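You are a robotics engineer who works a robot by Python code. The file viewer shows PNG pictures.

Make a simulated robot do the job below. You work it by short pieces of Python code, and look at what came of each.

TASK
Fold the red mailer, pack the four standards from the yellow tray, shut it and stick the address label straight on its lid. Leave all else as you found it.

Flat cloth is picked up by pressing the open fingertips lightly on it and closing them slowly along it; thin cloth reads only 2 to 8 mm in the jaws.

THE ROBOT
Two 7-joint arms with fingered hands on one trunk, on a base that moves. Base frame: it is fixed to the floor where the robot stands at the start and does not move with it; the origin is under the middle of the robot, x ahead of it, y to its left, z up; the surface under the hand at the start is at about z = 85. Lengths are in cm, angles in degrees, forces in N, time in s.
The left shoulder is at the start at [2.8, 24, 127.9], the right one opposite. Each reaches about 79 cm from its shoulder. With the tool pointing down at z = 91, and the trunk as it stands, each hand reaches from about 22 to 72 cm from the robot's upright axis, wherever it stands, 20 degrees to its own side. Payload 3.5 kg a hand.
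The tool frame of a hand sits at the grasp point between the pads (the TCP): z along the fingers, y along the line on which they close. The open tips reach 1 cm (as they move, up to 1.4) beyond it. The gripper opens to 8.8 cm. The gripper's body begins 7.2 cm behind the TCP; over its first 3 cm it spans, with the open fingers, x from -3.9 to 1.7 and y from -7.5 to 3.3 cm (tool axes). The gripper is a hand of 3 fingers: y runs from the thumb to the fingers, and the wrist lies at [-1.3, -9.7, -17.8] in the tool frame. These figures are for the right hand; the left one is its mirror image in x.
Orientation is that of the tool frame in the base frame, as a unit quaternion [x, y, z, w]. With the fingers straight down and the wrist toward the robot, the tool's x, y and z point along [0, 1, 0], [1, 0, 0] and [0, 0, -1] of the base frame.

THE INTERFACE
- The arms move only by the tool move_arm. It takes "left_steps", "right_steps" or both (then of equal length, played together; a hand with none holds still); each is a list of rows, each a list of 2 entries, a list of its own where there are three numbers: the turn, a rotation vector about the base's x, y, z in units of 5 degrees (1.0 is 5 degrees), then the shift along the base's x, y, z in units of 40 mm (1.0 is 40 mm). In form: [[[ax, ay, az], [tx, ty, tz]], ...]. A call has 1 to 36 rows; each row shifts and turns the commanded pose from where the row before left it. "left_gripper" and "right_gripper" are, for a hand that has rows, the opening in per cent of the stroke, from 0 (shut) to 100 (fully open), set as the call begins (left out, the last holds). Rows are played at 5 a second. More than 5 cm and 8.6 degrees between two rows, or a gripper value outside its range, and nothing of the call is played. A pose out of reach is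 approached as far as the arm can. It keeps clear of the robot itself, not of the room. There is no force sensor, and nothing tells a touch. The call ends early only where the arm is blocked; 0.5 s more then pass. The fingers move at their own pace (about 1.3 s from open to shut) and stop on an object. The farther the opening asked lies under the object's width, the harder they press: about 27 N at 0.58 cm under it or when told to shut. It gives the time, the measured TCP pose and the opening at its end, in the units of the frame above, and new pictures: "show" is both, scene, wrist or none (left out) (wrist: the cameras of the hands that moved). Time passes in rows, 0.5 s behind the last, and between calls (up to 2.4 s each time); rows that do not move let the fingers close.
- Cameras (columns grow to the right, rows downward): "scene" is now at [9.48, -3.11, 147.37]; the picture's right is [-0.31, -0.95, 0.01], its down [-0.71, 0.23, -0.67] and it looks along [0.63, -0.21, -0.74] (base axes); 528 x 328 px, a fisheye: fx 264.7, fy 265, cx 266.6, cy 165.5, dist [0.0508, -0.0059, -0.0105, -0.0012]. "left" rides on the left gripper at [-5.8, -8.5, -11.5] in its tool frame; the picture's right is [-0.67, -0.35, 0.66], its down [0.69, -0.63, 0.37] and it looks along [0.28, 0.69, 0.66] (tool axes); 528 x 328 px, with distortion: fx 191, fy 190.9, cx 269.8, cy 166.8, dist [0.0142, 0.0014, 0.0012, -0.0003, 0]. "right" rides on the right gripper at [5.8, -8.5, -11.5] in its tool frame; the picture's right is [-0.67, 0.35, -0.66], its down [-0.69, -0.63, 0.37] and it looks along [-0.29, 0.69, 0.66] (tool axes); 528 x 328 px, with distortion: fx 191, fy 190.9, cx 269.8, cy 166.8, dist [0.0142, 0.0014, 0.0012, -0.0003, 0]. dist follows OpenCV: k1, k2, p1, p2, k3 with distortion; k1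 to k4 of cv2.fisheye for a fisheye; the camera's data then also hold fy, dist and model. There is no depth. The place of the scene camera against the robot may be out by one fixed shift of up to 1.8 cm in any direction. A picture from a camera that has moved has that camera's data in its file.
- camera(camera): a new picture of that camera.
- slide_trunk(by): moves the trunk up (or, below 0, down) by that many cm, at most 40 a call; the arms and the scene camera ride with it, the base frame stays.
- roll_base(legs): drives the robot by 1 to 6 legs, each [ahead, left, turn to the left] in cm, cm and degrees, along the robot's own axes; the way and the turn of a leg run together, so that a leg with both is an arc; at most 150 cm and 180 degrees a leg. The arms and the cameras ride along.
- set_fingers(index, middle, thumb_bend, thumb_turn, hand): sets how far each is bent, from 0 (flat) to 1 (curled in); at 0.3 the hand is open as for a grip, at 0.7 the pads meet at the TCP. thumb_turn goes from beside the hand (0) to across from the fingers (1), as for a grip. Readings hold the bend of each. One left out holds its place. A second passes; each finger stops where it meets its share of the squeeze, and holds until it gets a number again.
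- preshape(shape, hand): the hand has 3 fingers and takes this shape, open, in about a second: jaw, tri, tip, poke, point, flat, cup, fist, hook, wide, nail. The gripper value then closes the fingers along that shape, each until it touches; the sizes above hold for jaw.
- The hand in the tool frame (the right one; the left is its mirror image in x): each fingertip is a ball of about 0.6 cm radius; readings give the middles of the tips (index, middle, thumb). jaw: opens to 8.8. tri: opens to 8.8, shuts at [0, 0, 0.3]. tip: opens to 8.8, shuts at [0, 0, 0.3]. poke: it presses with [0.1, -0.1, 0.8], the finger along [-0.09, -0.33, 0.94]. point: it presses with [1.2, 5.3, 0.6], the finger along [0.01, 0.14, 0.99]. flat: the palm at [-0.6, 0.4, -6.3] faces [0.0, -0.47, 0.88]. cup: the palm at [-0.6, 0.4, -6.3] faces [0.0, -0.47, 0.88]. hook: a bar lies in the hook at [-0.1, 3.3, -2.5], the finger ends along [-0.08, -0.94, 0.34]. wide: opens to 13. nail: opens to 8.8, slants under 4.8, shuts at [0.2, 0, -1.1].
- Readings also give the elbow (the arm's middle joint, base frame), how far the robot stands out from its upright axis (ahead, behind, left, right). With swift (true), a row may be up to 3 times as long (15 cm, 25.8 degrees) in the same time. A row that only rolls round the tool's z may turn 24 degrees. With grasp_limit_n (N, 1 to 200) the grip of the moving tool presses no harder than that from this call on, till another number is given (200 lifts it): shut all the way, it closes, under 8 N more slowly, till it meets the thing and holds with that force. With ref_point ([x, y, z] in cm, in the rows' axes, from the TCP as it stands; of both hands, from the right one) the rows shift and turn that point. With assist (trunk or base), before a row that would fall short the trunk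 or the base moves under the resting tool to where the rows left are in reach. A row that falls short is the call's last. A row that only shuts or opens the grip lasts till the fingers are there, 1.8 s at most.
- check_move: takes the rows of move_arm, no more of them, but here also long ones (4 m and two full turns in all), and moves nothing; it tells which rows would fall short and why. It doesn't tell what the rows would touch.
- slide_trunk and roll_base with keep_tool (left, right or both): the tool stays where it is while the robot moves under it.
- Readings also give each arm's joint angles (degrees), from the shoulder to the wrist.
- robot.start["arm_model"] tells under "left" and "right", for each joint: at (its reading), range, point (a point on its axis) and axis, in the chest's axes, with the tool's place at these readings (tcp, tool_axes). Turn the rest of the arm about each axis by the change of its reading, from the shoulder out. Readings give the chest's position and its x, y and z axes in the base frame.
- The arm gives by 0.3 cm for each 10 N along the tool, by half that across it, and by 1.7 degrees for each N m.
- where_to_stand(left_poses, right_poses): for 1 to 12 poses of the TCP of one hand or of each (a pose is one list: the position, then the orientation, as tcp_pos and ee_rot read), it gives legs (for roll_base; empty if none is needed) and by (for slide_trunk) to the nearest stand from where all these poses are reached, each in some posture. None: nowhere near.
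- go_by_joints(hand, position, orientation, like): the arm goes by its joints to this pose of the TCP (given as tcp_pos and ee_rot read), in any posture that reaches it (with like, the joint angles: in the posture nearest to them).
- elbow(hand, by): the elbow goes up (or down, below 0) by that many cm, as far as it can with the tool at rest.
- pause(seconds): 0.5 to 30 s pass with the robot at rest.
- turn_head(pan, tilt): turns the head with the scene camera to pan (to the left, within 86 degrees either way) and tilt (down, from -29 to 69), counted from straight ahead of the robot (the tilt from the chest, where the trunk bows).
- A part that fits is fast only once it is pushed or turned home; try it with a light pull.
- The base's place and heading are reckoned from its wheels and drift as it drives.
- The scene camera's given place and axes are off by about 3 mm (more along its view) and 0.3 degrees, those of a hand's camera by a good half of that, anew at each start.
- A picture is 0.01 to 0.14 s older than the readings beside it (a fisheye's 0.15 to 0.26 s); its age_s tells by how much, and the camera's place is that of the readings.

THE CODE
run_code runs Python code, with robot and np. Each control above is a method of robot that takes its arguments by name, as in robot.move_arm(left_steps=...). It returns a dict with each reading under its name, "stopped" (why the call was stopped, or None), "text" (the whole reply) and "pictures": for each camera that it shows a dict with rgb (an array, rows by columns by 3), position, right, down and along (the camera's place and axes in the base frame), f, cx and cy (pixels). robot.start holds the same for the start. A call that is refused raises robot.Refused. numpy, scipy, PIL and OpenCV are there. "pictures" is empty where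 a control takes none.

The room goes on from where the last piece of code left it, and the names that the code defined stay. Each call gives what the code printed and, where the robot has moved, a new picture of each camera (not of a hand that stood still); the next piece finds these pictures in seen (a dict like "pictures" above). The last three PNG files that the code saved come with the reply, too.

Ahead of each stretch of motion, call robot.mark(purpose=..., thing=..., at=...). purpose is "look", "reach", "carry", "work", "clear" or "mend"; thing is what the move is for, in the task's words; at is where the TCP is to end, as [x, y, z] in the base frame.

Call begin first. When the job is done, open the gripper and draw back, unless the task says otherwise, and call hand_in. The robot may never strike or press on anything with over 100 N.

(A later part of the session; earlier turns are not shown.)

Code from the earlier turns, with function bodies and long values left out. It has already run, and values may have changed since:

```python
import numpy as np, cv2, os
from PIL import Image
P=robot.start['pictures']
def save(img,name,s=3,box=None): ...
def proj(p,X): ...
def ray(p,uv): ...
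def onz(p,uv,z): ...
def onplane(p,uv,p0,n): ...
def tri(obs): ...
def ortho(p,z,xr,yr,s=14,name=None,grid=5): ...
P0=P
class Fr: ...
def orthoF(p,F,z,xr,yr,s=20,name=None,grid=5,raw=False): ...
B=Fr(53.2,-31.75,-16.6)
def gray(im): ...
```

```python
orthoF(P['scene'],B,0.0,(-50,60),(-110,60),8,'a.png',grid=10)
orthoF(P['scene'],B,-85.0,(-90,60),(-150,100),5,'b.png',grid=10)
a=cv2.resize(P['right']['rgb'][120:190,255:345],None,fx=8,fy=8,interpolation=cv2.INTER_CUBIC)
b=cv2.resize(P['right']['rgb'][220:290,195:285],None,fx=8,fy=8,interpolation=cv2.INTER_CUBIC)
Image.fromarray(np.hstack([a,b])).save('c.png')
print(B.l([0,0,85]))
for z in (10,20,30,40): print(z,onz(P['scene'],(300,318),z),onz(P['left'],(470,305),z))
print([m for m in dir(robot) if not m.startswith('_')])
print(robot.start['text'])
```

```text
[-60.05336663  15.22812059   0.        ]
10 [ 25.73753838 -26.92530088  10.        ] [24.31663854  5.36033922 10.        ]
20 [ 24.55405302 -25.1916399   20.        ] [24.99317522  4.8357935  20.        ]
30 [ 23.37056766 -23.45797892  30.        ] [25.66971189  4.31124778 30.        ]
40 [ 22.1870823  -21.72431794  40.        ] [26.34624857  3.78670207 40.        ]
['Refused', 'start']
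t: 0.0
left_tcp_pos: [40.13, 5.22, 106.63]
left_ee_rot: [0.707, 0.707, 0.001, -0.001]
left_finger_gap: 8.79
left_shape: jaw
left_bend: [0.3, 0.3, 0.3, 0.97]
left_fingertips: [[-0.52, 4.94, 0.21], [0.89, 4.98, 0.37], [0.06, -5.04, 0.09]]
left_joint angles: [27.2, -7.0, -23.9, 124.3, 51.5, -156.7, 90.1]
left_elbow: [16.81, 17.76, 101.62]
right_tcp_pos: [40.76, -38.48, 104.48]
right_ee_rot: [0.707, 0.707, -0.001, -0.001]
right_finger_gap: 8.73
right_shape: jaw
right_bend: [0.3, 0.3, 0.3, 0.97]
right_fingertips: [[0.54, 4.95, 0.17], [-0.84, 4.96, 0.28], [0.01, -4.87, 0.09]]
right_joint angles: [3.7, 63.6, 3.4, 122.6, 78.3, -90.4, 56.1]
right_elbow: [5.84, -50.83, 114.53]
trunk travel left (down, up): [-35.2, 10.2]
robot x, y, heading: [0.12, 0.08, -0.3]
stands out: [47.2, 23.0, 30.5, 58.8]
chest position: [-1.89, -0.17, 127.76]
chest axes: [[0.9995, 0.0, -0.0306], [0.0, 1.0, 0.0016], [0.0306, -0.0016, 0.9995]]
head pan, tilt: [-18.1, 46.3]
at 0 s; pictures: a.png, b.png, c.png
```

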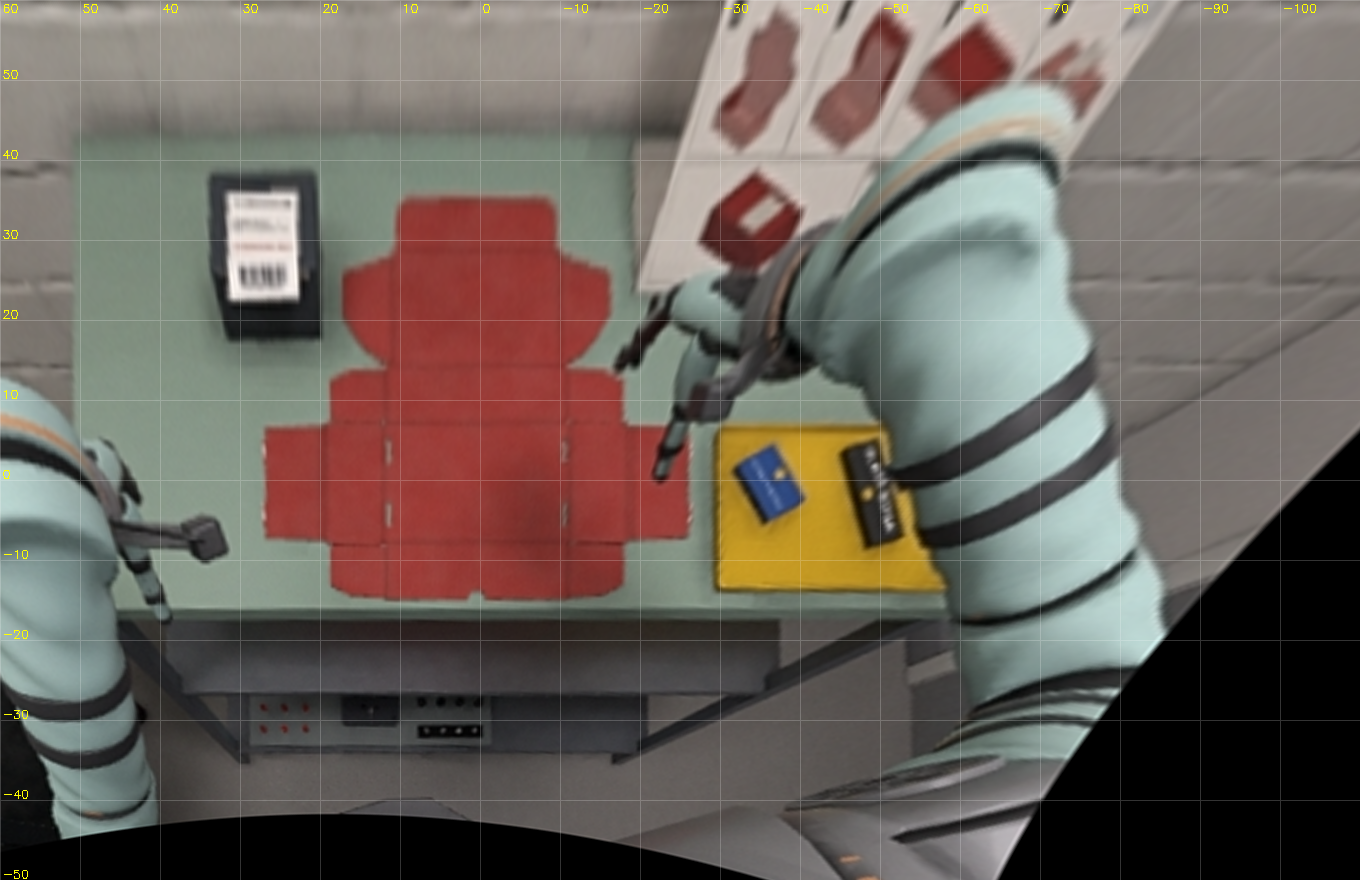

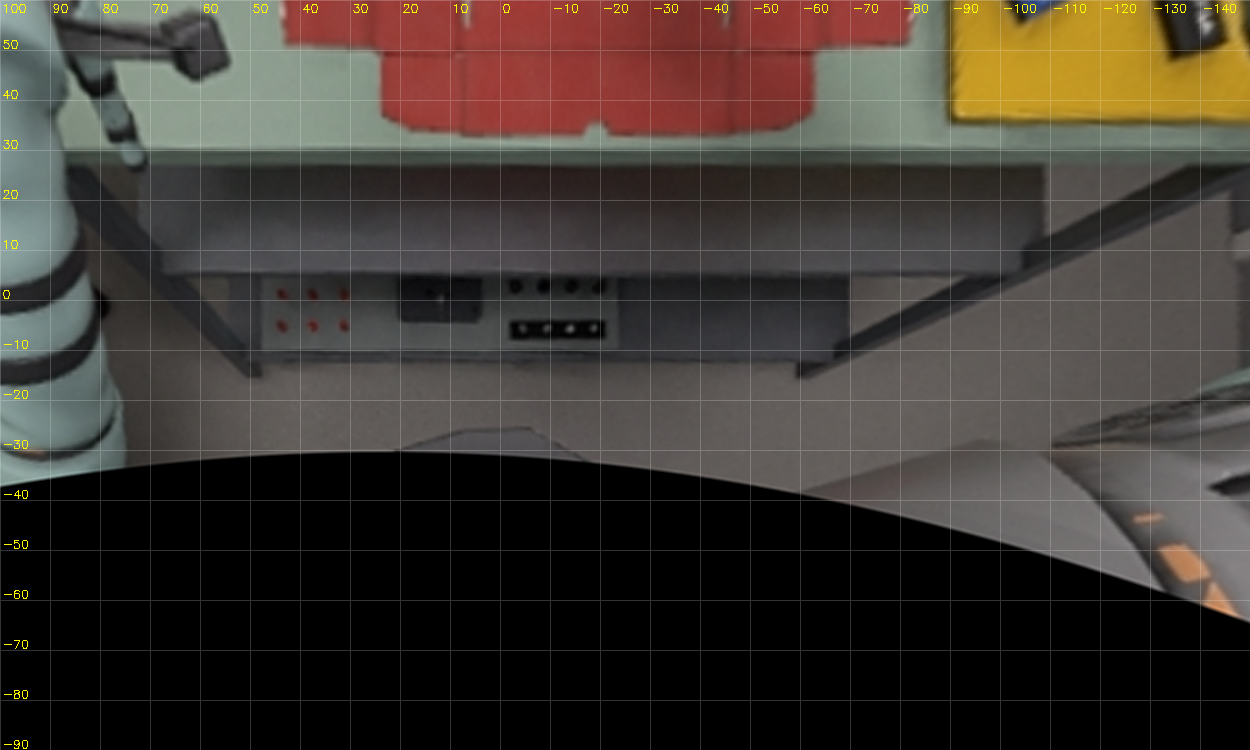

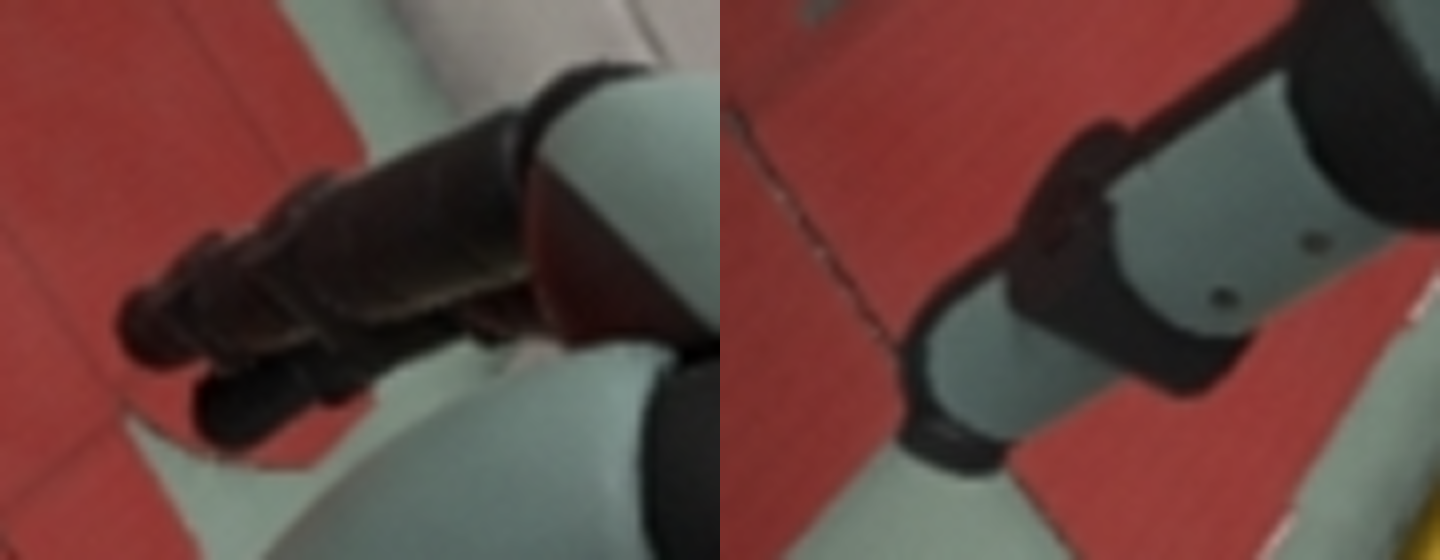

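```python
from scipy.spatial.transform import Rotation as Rot, Slerp
from scipy.optimize import least_squares
AM=robot.start['arm_model']
def fk_chest(h,q):
    m=AM[h]; R=np.eye(3); t=np.zeros(3); pts=[]
    for i in range(7):
        p=np.array(m['point'][i]); ax=np.array(m['axis'][i]); ax/=np.linalg.norm(ax)
        pts.append(R@p+t)
        Ri=Rot.from_rotvec(ax*np.radians(q[i]-m['at'][i])).as_matrix()
        t=R@(p-Ri@p)+t; R=R@Ri
    return R@np.array(m['tcp'])+t, R@np.array(m['tool_axes']).T, np.array(pts)
def fk(h,q,ch):
    p,R,pts=fk_chest(h,q); C=np.array(ch[1]).T; o=np.array(ch[0])
    return C@p+o, C@R, pts@C.T+o
S=robot.start
ch0=(S['chest position'],S['chest axes'])
for h in ('left','right'):
    p,R,pts=fk(h,S[h+'_joint angles'],ch0); print(p,np.round(R,3),pts)
    print('tool frame pts',(pts-p)@R)
def ik(h,p,R,ch,q0,w=0.002):
    rg=np.array(AM[h]['range']); q0=np.clip(q0,rg[:,0]+0.5,rg[:,1]-0.5)
    def f(q):
        pp,RR,_=fk(h,q,ch)
        return np.r_[pp-p,np.degrees(Rot.from_matrix(RR@R.T).as_rotvec())*0.3,(q-q0)*w]
    r=least_squares(f,q0,bounds=(rg[:,0],rg[:,1]))
    return r.x,np.linalg.norm(r.fun[:6])
D0=np.array([[0,1,0],[1,0,0],[0,0,-1]],float).T
def Rz(a): return Rot.from_euler('z',a,degrees=True).as_matrix()
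def Ry(a): return Rot.from_euler('y',a,degrees=True).as_matrix()
def Rx(a): return Rot.from_euler('x',a,degrees=True).as_matrix()
def ori(yaw=0,pitch=0,roll=0):
    # pitch>0: fingers tip forward (away from wrist); roll about heading axis
    return Rz(yaw)@Ry(-pitch)@Rx(roll)@D0
for d in (47,52):
  for h,sg in (('right',-1),):
    for (u,v,yaw,pitch) in [(-10,0,0,0),(-10,0,0,30),(18,-14,45,0),(18,-14,90,0),(18,-14,90,45),(18,-14,60,60),(0,-22,90,0),(0,-12,90,0),(0,-12,90,-30),(12,-5,0,-30),(-3,-50,0,0),(-3,-50,-30,0),(-3,-50,60,0)]:
        q,e=ik(h,np.array([d+u,v,87.]),ori(yaw,pitch),ch0,np.array(S[h+'_joint angles']))
        print(d,u,v,yaw,pitch,np.round(q),round(e,2),np.round(fk(h,q,ch0)[2][3]))
```

```text
[ 40.01962556   5.59691475 106.78834247] [[ 0.001  1.    -0.   ]
 [ 1.    -0.001 -0.   ]
 [-0.    -0.    -1.   ]] [[  1.930844    17.329856   127.761063  ]
 [  2.85524999  23.99972575 127.94290608]
 [  6.38061548  22.63344684 119.73671391]
 [ 16.77392395  17.93175944 101.78568886]
 [ 22.57959956  13.57584259 108.05923405]
 [ 30.33374263   6.87875004 124.57218775]
 [ 33.64760601   6.88197152 120.17639131]]
tool frame pts [[ 11.6877304  -38.10844143 -20.9599987 ]
 [ 18.35869768 -37.19268249 -21.14229604]
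 [ 16.99673616 -33.66316386 -12.93757625]
 [ 12.30764267 -23.2587158    5.00942631]
 [  7.95840985 -17.44974011  -1.26553532]
 [  1.27006945  -9.69262688 -17.77996603]
 [  1.27728141  -6.37755414 -13.38542674]]
[ 40.70374807 -38.3398238  104.7895381 ] [[ 0.     1.    -0.   ]
 [ 1.    -0.    -0.002]
 [-0.002 -0.    -1.   ]] [[  1.932374   -17.270224   127.755678  ]
 [  2.06361408 -24.01024256 127.76092921]
 [  2.34312437 -32.0952078  123.74063527]
 [  5.89138829 -50.99299212 114.62436562]
 [ 15.03406793 -48.82572129 116.52557714]
 [ 31.02758299 -39.57393539 122.57601588]
 [ 34.3336856  -39.57530972 118.18221153]]
tool frame pts [[ 21.01302866 -38.78031954 -23.00076512]
 [ 14.27300851 -38.6476544  -22.99069808]
 [  6.19725939 -38.36520934 -18.95233232]
 [-12.67932049 -34.81036411  -9.79468932]
 [-10.51543306 -25.66933604 -11.70351262]
 [ -1.27579178  -9.68070764 -17.7795296 ]
 [ -1.26677363  -6.37347852 -13.38702421]]
47 -10 0 0 0 [  17.    7.  -50.  104.   18. -104.   87.] 0.0 [ 12. -25.  99.]
47 -10 0 0 30 [ 14.  14. -66. 102. -23. -88. 105.] 0.0 [ 10. -28.  99.]
47 18 -14 45 0 [ 64.  10. -18.  11.  77. -51. -44.] 0.99 [ 31. -23. 117.]
47 18 -14 90 0 [ 67.  15. -57.  11. 128. -67. -81.] 5.38 [ 32. -23. 117.]
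47 18 -14 90 45 [ 57.  19. -39.  11. 159. -78. -98.] 9.05 [ 30. -27. 114.]
47 18 -14 60 60 [ 53.  18. -82.  11.  14.  69.  24.] 5.46 [ 27. -27. 110.]
47 0 -22 90 0 [  30.   25.  -10.   70.   99. -107.  -46.] 0.0 [ 20. -35. 105.]
47 0 -12 90 0 [ 33.  18. -19.  72.  92. -99. -40.] 0.0 [ 21. -31. 105.]
47 0 -12 90 -30 [  43.   17.  -36.   71.   78. -110.  -16.] 0.0 [ 25. -28. 107.]
47 12 -5 0 -30 [ 72.   0. -54.  11.  77. -70.  44.] 2.19 [ 31. -15. 118.]
47 -3 -50 0 0 [  4.  51.  -2.  82.  69. -57.  10.] 0.0 [  6. -47. 109.]
47 -3 -50 -30 0 [  4.  48.  -5.  89.  44. -69.  60.] 0.0 [  6. -46. 108.]
47 -3 -50 60 0 [  26.   42.   15.   46.  101. -104.  -60.] 0.01 [ 16. -44. 109.]
52 -10 0 0 0 [ 24.   6. -46.  95.  21. -99.  84.] 0.0 [ 15. -24. 100.]
52 -10 0 0 30 [ 19.  12. -62.  95. -21. -83. 103.] 0.0 [ 13. -27. 100.]
52 18 -14 45 0 [ 67.  13. -59.  11. 113. -38. -46.] 4.5 [ 31. -22. 117.]
52 18 -14 90 0 [ 69.  15. -67.  11. 135. -58. -85.] 8.67 [ 32. -23. 118.]
52 18 -14 90 45 [  59.   19.  -45.   11.  161.  -69. -101.] 12.0 [ 30. -27. 114.]
52 18 -14 60 60 [ 56.  18. -83.  11.  19.  59.  27.] 8.32 [ 28. -26. 111.]
52 0 -22 90 0 [  41.   21.   -6.   49.   94. -106.  -56.] 0.01 [ 25. -32. 108.]
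52 0 -12 90 0 [ 43.  14. -14.  52.  89. -98. -50.] 0.0 [ 25. -27. 108.]
52 0 -12 90 -30 [  51.   11.  -32.   51.   73. -103.  -28.] 0.0 [ 28. -24. 110.]
52 12 -5 0 -30 [ 74.   2. -72.  11.  91. -60.  42.] 5.31 [ 31. -16. 118.]
52 -3 -50 0 0 [ 15.  48.  -5.  70.  69. -58.   6.] 0.0 [ 11. -46. 109.]
52 -3 -50 -30 0 [ 15.  46.  -9.  78.  44. -67.  57.] 0.0 [ 11. -45. 108.]
52 -3 -50 60 0 [ 47.  43.  14.  12.  89. -95. -78.] 0.36 [ 25. -42. 116.]
at 0 s; pictures: none, as the robot has not moved
```

```python
LOG=[]
def show(r,keys=None):
    global S
    S=r; LOG.append(r)
    print('stopped:',r['stopped'])
    print(r['text'])
robot.mark(purpose='reach',thing='red mailer',at=[48.0,-26.0,106.6])
r=robot.roll_base(legs=[[11.7,-17.2,-16.3]])
show(r)
P1={'scene':r['pictures']['scene']}
for c in ('left','right'):
    P1[c]=robot.camera(camera=c)['pictures'][c]
save(P1['scene']['rgb'],'a.png',3)
orthoF(P1['right'],B,0.2,(-18,40),(-45,30),18,'b.png')
orthoF(P1['left'],B,0.2,(-18,40),(-30,45),18,'c.png')
```

```text
stopped: None
t: 2.2
left_tcp_pos: [49.03, -24.95, 106.76]
left_ee_rot: [0.802, 0.597, 0.001, -0.001]
left_finger_gap: 8.79
left_shape: jaw
left_bend: [0.3, 0.3, 0.3, 0.97]
left_fingertips: [[-0.52, 4.94, 0.21], [0.89, 4.98, 0.37], [0.06, -5.04, 0.09]]
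left_joint angles: [27.1, -7.2, -23.7, 124.4, 51.5, -157.0, 90.0]
left_elbow: [30.29, -6.21, 102.0]
right_tcp_pos: [37.08, -67.16, 104.49]
right_ee_rot: [0.803, 0.596, 0.0, -0.002]
right_finger_gap: 8.74
right_shape: jaw
right_bend: [0.3, 0.3, 0.3, 0.97]
right_fingertips: [[0.54, 4.95, 0.17], [-0.84, 4.96, 0.28], [0.01, -4.87, 0.09]]
right_joint angles: [3.7, 63.6, 3.4, 122.7, 78.4, -90.4, 56.3]
right_elbow: [0.18, -69.21, 114.5]
trunk travel left (down, up): [-35.2, 10.2]
robot x, y, heading: [9.07, -18.58, -16.8]
stands out: [47.2, 26.4, 30.4, 59.0]
chest position: [7.28, -18.31, 127.76]
chest axes: [[0.9572, -0.2876, -0.0312], [0.2878, 0.9577, 0.0026], [0.0291, -0.0115, 0.9995]]
head pan, tilt: [-18.1, 46.3]
at 2 s; pictures: scene, right, left, a.png, b.png, c.png
```

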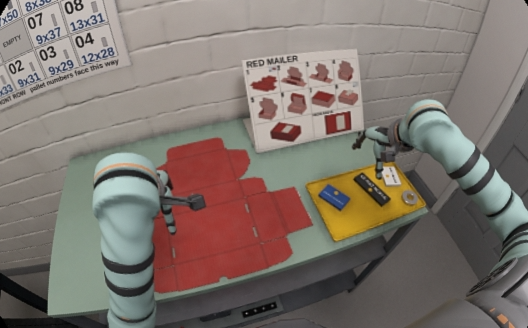

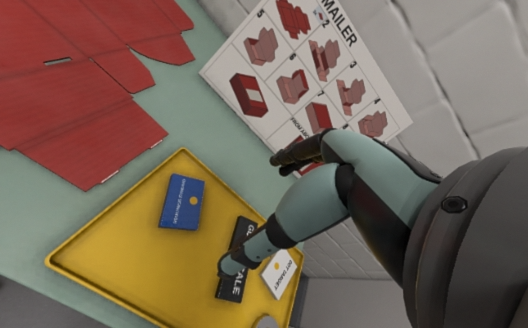

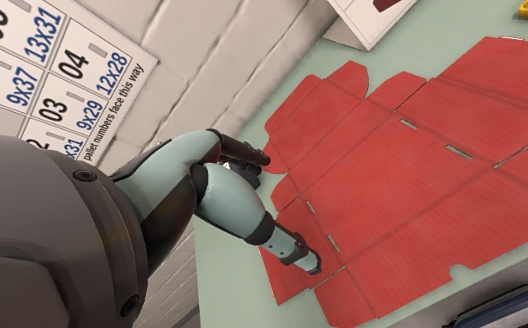

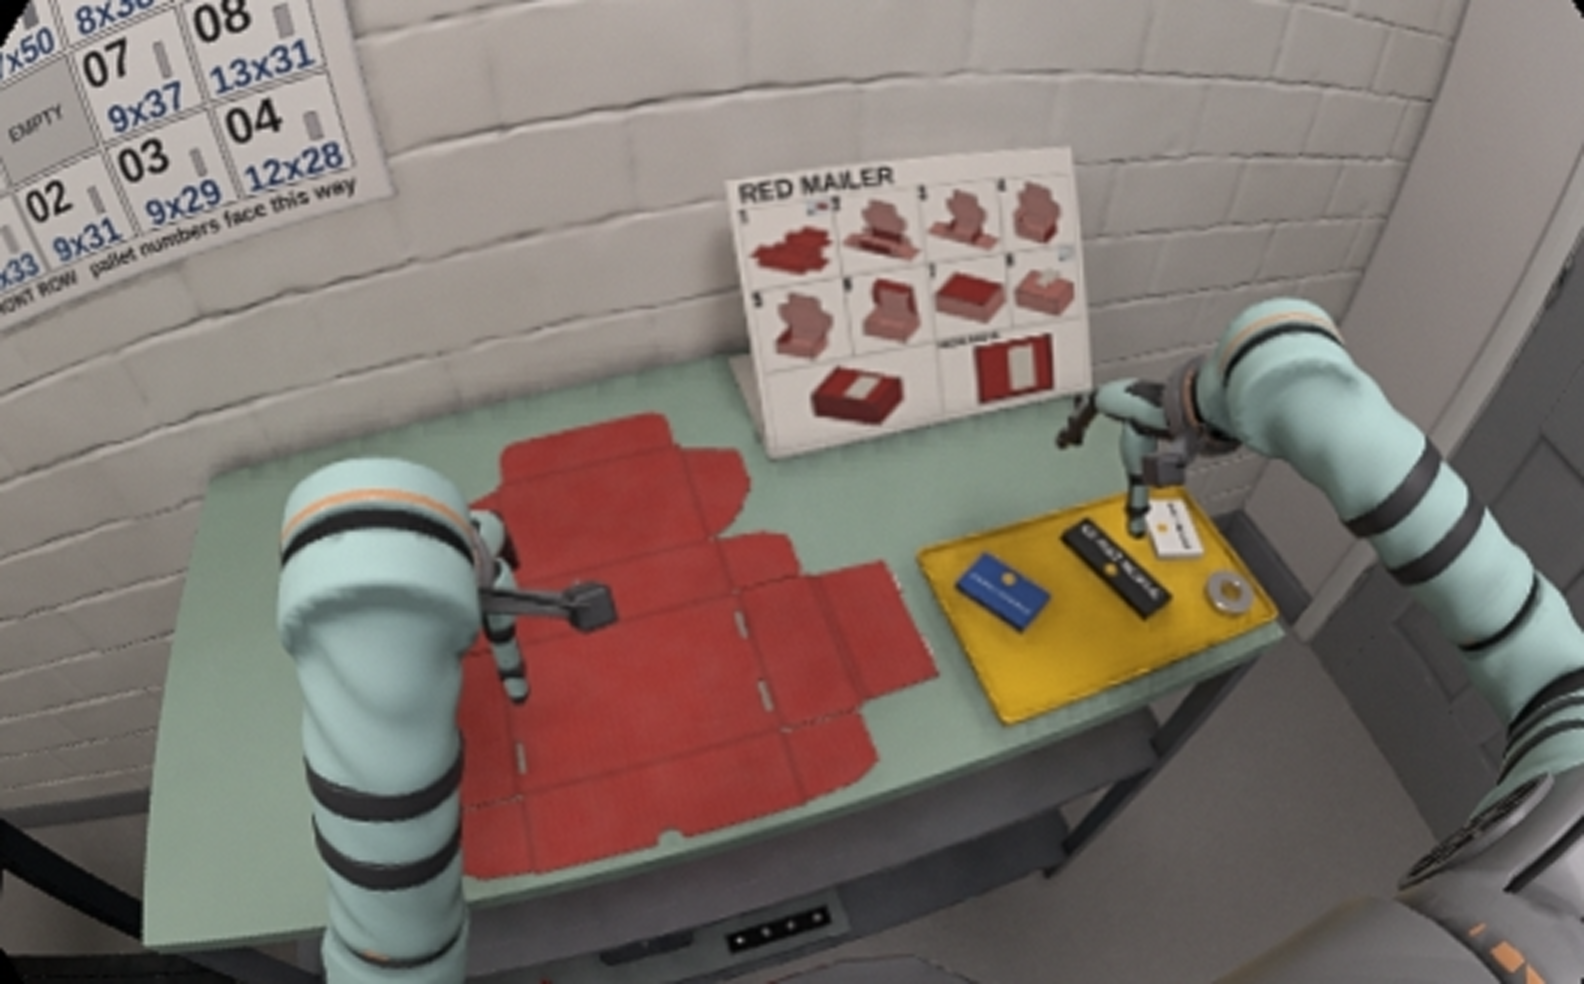

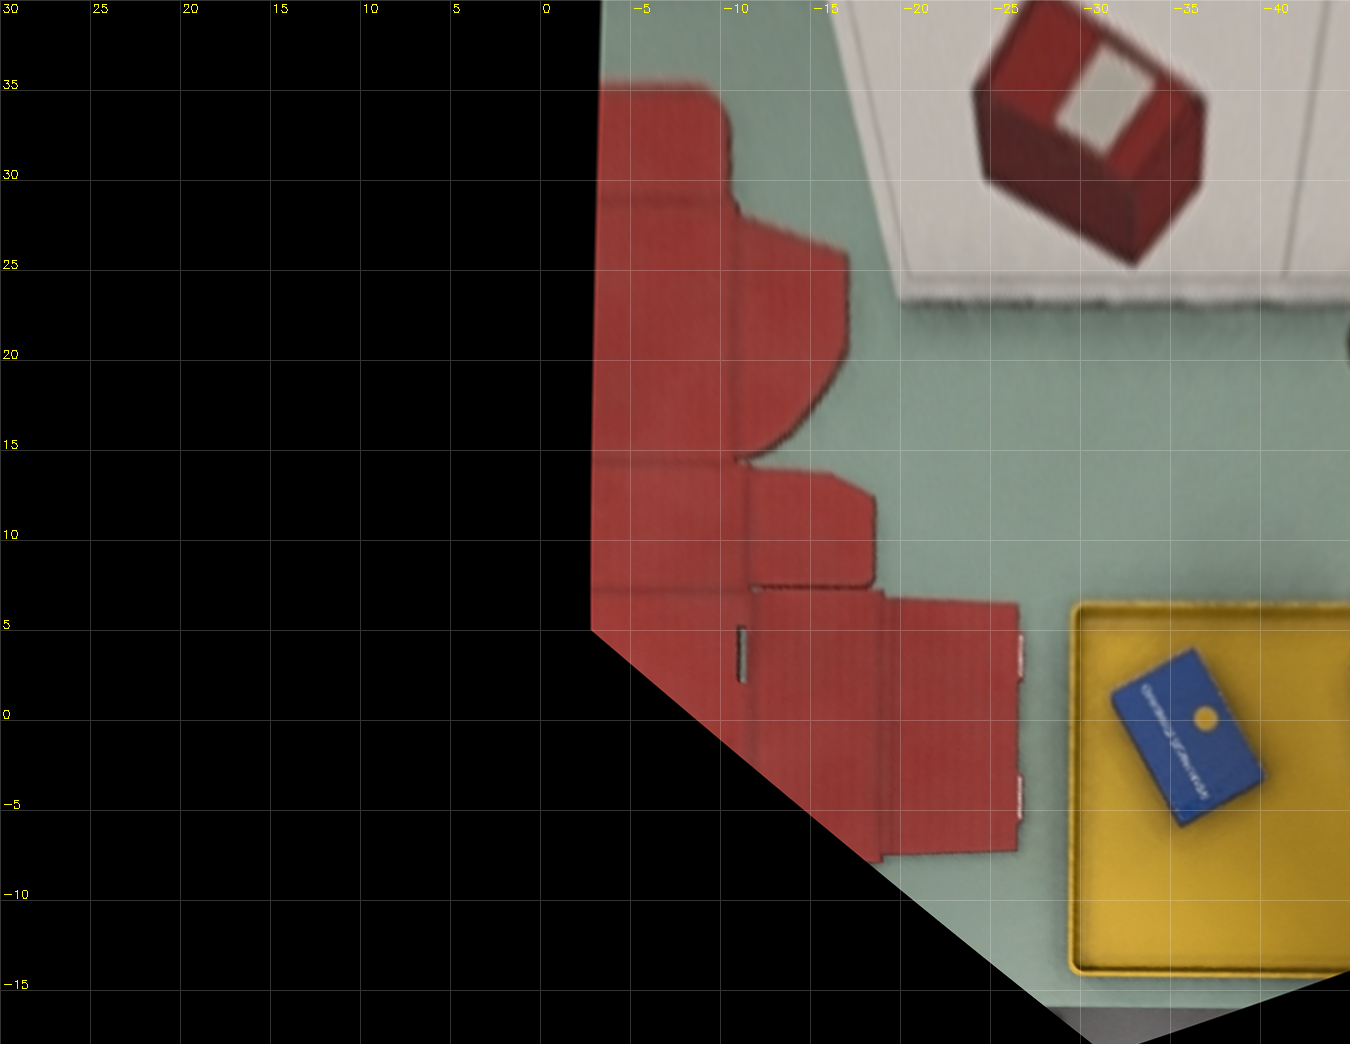

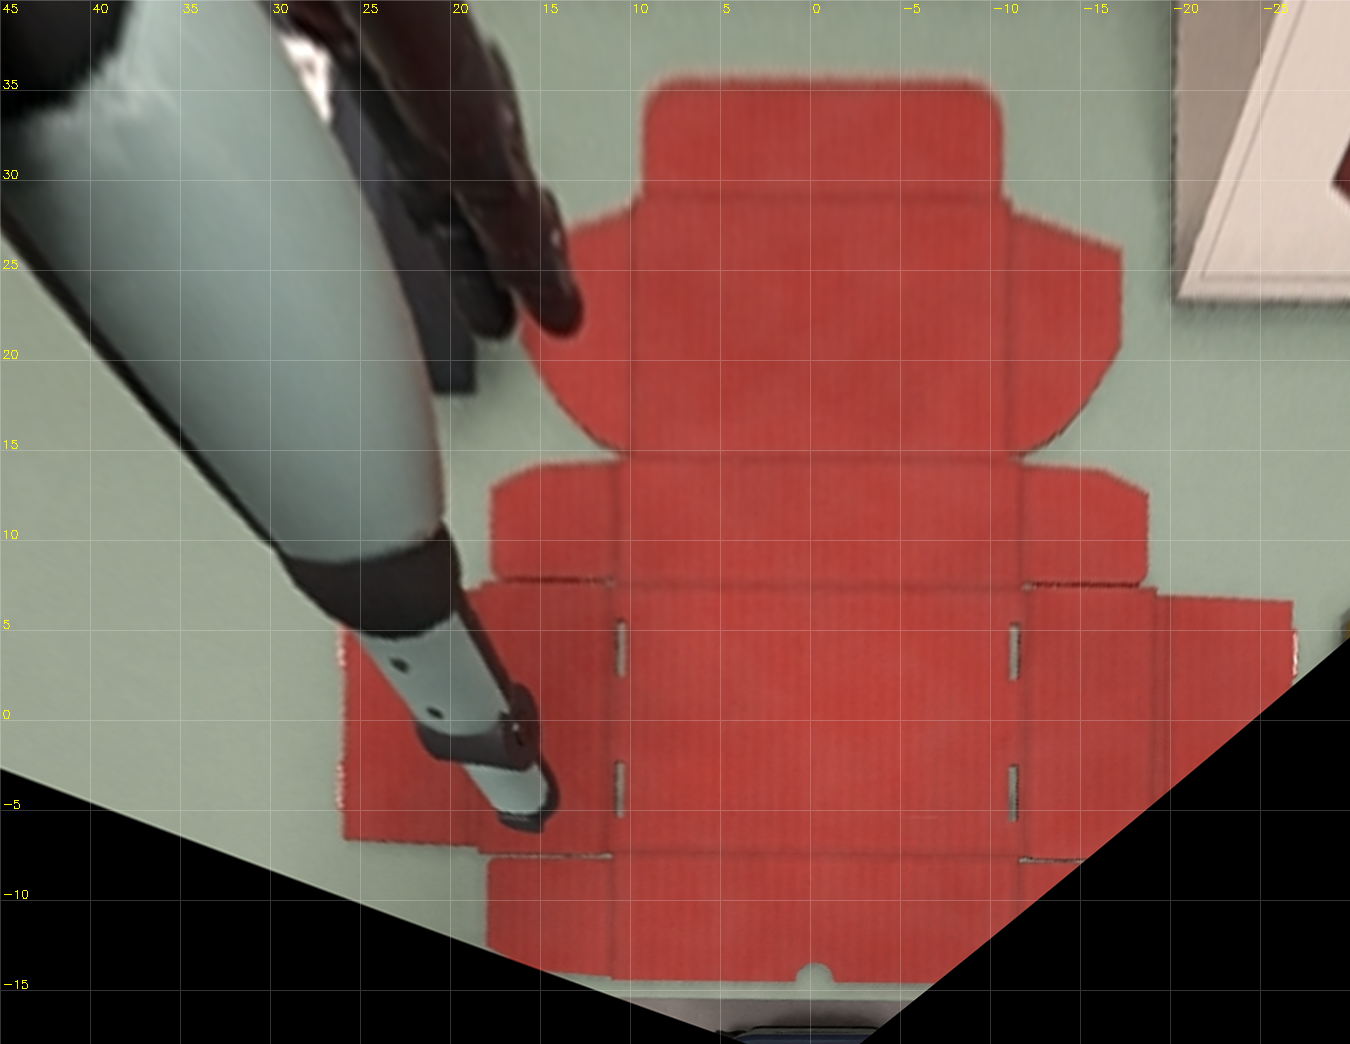

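```python
def warp(p,p0,e1,e2,w,h,s,name=None):
    a=np.arange(0,w,1/s); b=np.arange(0,h,1/s); A_,B_=np.meshgrid(a,b)
    X=np.array(p0)+A_[...,None]*np.array(e1)+B_[...,None]*np.array(e2)
    uv=proj(p,X).astype(np.float32)
    im=cv2.remap(np.ascontiguousarray(p['rgb']),uv[...,0],uv[...,1],cv2.INTER_CUBIC)
    if name: Image.fromarray(im).save(name)
    return im
TL,e=tri([(P1['scene'],(241.8,60)),(P0['scene'],(355.3,49)),(P0['right'],(411.5,122))]); print(B.l(TL),e)
BL,e=tri([(P1['scene'],(256.5,152.7)),(P0['scene'],(352,130)),(P1['right'],(199,73))]); print(B.l(BL),e)
TR,e=tri([(P1['scene'],(357,49)),(P0['scene'],(448,61)),(P1['right'],(413,122))]); print(B.l(TR),e)
e1=(TR-TL)/np.linalg.norm(TR-TL); e2=(BL-TL)/np.linalg.norm(BL-TL)
warp(P1['scene'],TL-e1-e2,e1,e2,np.linalg.norm(TR-TL)+2,np.linalg.norm(BL-TL)+2,28,'a.png')
warp(P1['right'],TL-e1-e2,e1,e2,np.linalg.norm(TR-TL)+2,np.linalg.norm(BL-TL)+2,28,'b.png')
a=orthoF(P1['right'],B,2.0,(-18,10),(-68,-26),25); b=orthoF(P1['scene'],B,2.0,(-18,10),(-68,-26),25)
Image.fromarray(np.vstack([a,b])).save('c.png')
```

```text
[ 37.73111469 -19.75646996  26.53586359] [0.19, 0.39, 0.25]
[ 23.74877172 -19.9127999   -0.25159789] [0.25, 0.09, 0.2]
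[ 37.41071225 -61.55157491  26.62969958] [0.28, 0.58, 0.42]
at 2 s; pictures: a.png, b.png, c.png
```

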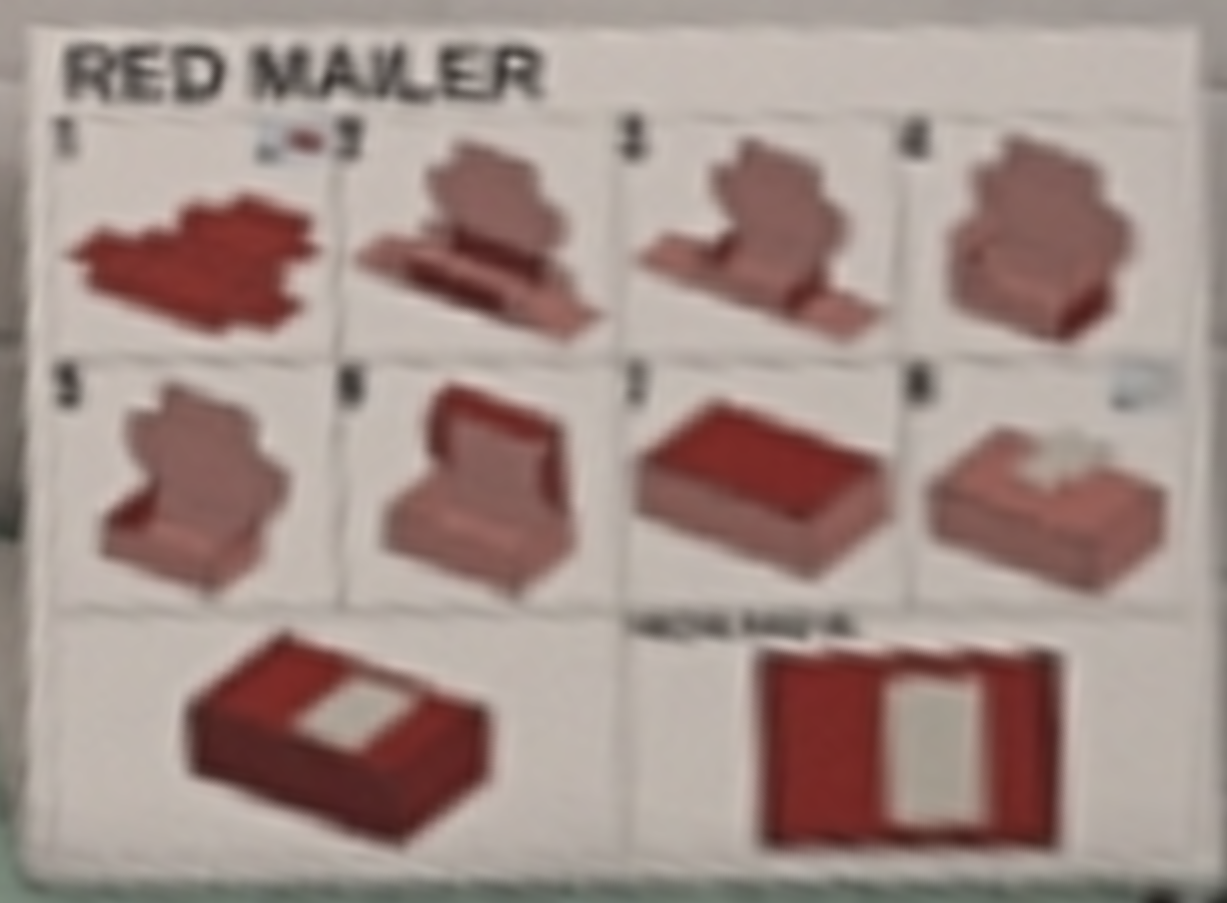

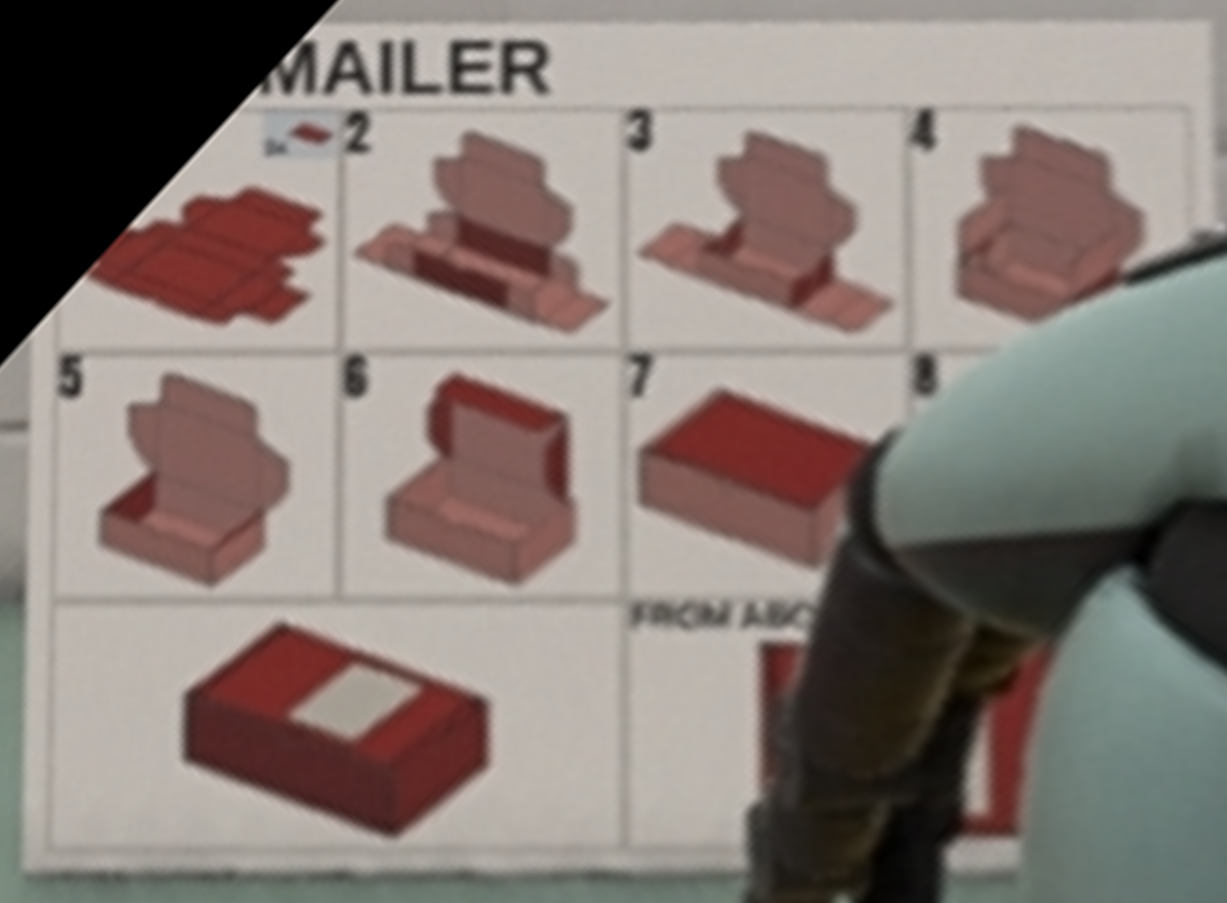

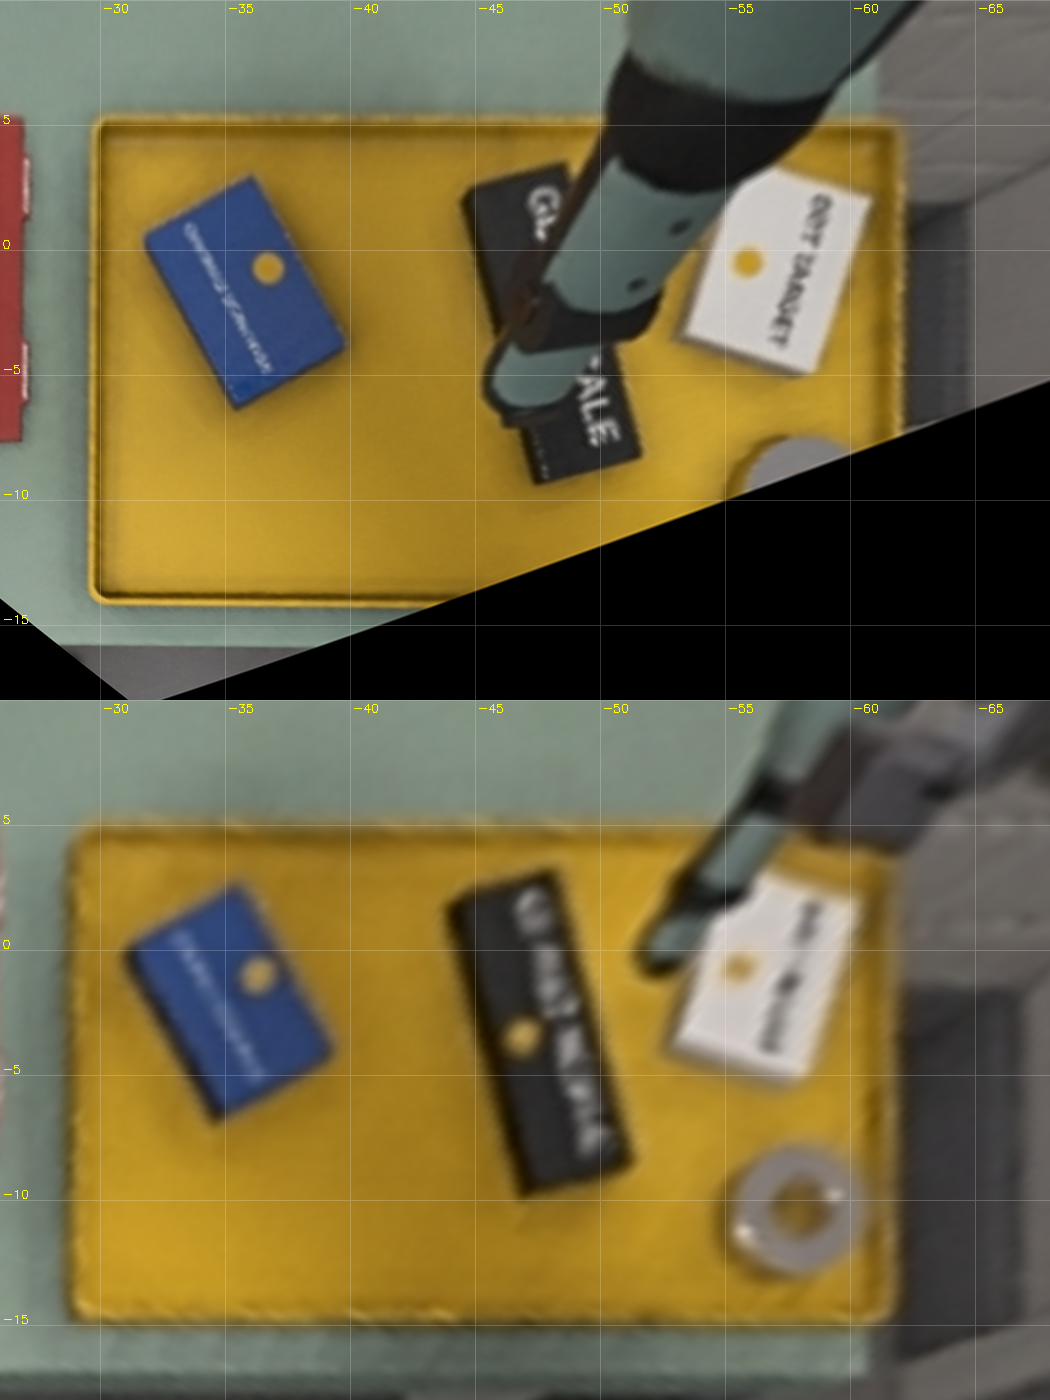

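```python
c=B.w([-0.1,-0.4,0]); T=Fr(c[0],c[1],-16.95)   # table frame, origin at the blank's first centre
robot.mark(purpose='reach',thing='red mailer',at=[49.0,-25.0,96.8])
r=robot.slide_trunk(by=-10); show(r)
r=robot.preshape(shape='nail',hand='right'); show(r)
def cams(*names):
    return {c:robot.camera(camera=c)['pictures'][c] for c in (names or ('scene','left','right'))}
P=cams()
save(P['scene']['rgb'],'a.png',3)
orthoF(P['right'],T,0.2,(-18,30),(-45,5),22,'b.png')
orthoF(P['left'],T,0.2,(-18,30),(-30,30),22,'c.png')
```

```text
stopped: None
t: 4.0
left_tcp_pos: [49.23, -24.94, 96.13]
left_ee_rot: [0.803, 0.596, -0.002, -0.007]
left_finger_gap: 8.79
left_shape: jaw
left_bend: [0.3, 0.3, 0.3, 0.97]
left_fingertips: [[-0.52, 4.94, 0.21], [0.89, 4.98, 0.37], [0.06, -5.04, 0.09]]
left_joint angles: [28.3, -9.9, -24.1, 128.6, 53.0, -164.2, 93.0]
left_elbow: [30.35, -7.81, 90.59]
right_tcp_pos: [37.04, -67.01, 94.65]
right_ee_rot: [0.803, 0.596, 0.0, -0.001]
right_finger_gap: 8.74
right_shape: jaw
right_bend: [0.3, 0.3, 0.3, 0.97]
right_fingertips: [[0.54, 4.95, 0.17], [-0.84, 4.96, 0.28], [0.01, -4.87, 0.09]]
right_joint angles: [-2.8, 90.8, -1.1, 127.3, 74.9, -62.8, 64.6]
right_elbow: [-0.26, -72.5, 117.3]
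trunk travel left (down, up): [-25.2, 20.2]
robot x, y, heading: [9.07, -18.56, -16.8]
stands out: [47.2, 26.4, 30.7, 60.9]
chest position: [9.67, -18.91, 117.45]
chest axes: [[0.9518, -0.2858, -0.1114], [0.2878, 0.9577, 0.0017], [0.1062, -0.0337, 0.9938]]
head pan, tilt: [-18.1, 46.3]
stopped: None
t: 4.9
left_tcp_pos: [49.15, -24.81, 96.01]
left_ee_rot: [0.803, 0.596, -0.002, -0.007]
left_finger_gap: 8.79
left_shape: jaw
left_bend: [0.3, 0.3, 0.3, 0.97]
left_fingertips: [[-0.52, 4.94, 0.21], [0.89, 4.98, 0.37], [0.06, -5.04, 0.09]]
left_joint angles: [28.3, -9.8, -24.1, 128.4, 53.0, -164.0, 93.1]
left_elbow: [30.35, -7.81, 90.59]
right_tcp_pos: [37.18, -67.04, 94.59]
right_ee_rot: [0.803, 0.596, -0.001, -0.002]
right_finger_gap: 8.81
right_shape: nail
right_bend: [0.31, 0.9, 0.33, 0.97]
right_fingertips: [[0.1, 4.83, 0.15], [-0.7, -0.36, -3.41], [0.01, -4.87, 0.09]]
right_joint angles: [-2.8, 90.7, -1.2, 127.2, 74.9, -62.8, 64.4]
right_elbow: [-0.26, -72.5, 117.3]
trunk travel left (down, up): [-25.2, 20.2]
robot x, y, heading: [9.07, -18.56, -16.8]
stands out: [46.7, 26.4, 30.7, 60.9]
chest position: [9.67, -18.91, 117.45]
chest axes: [[0.9518, -0.2858, -0.1114], [0.2878, 0.9577, 0.0017], [0.1062, -0.0337, 0.9938]]
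head pan, tilt: [-18.1, 46.3]
at 5 s; pictures: scene, right, left, a.png, b.png, c.png
```

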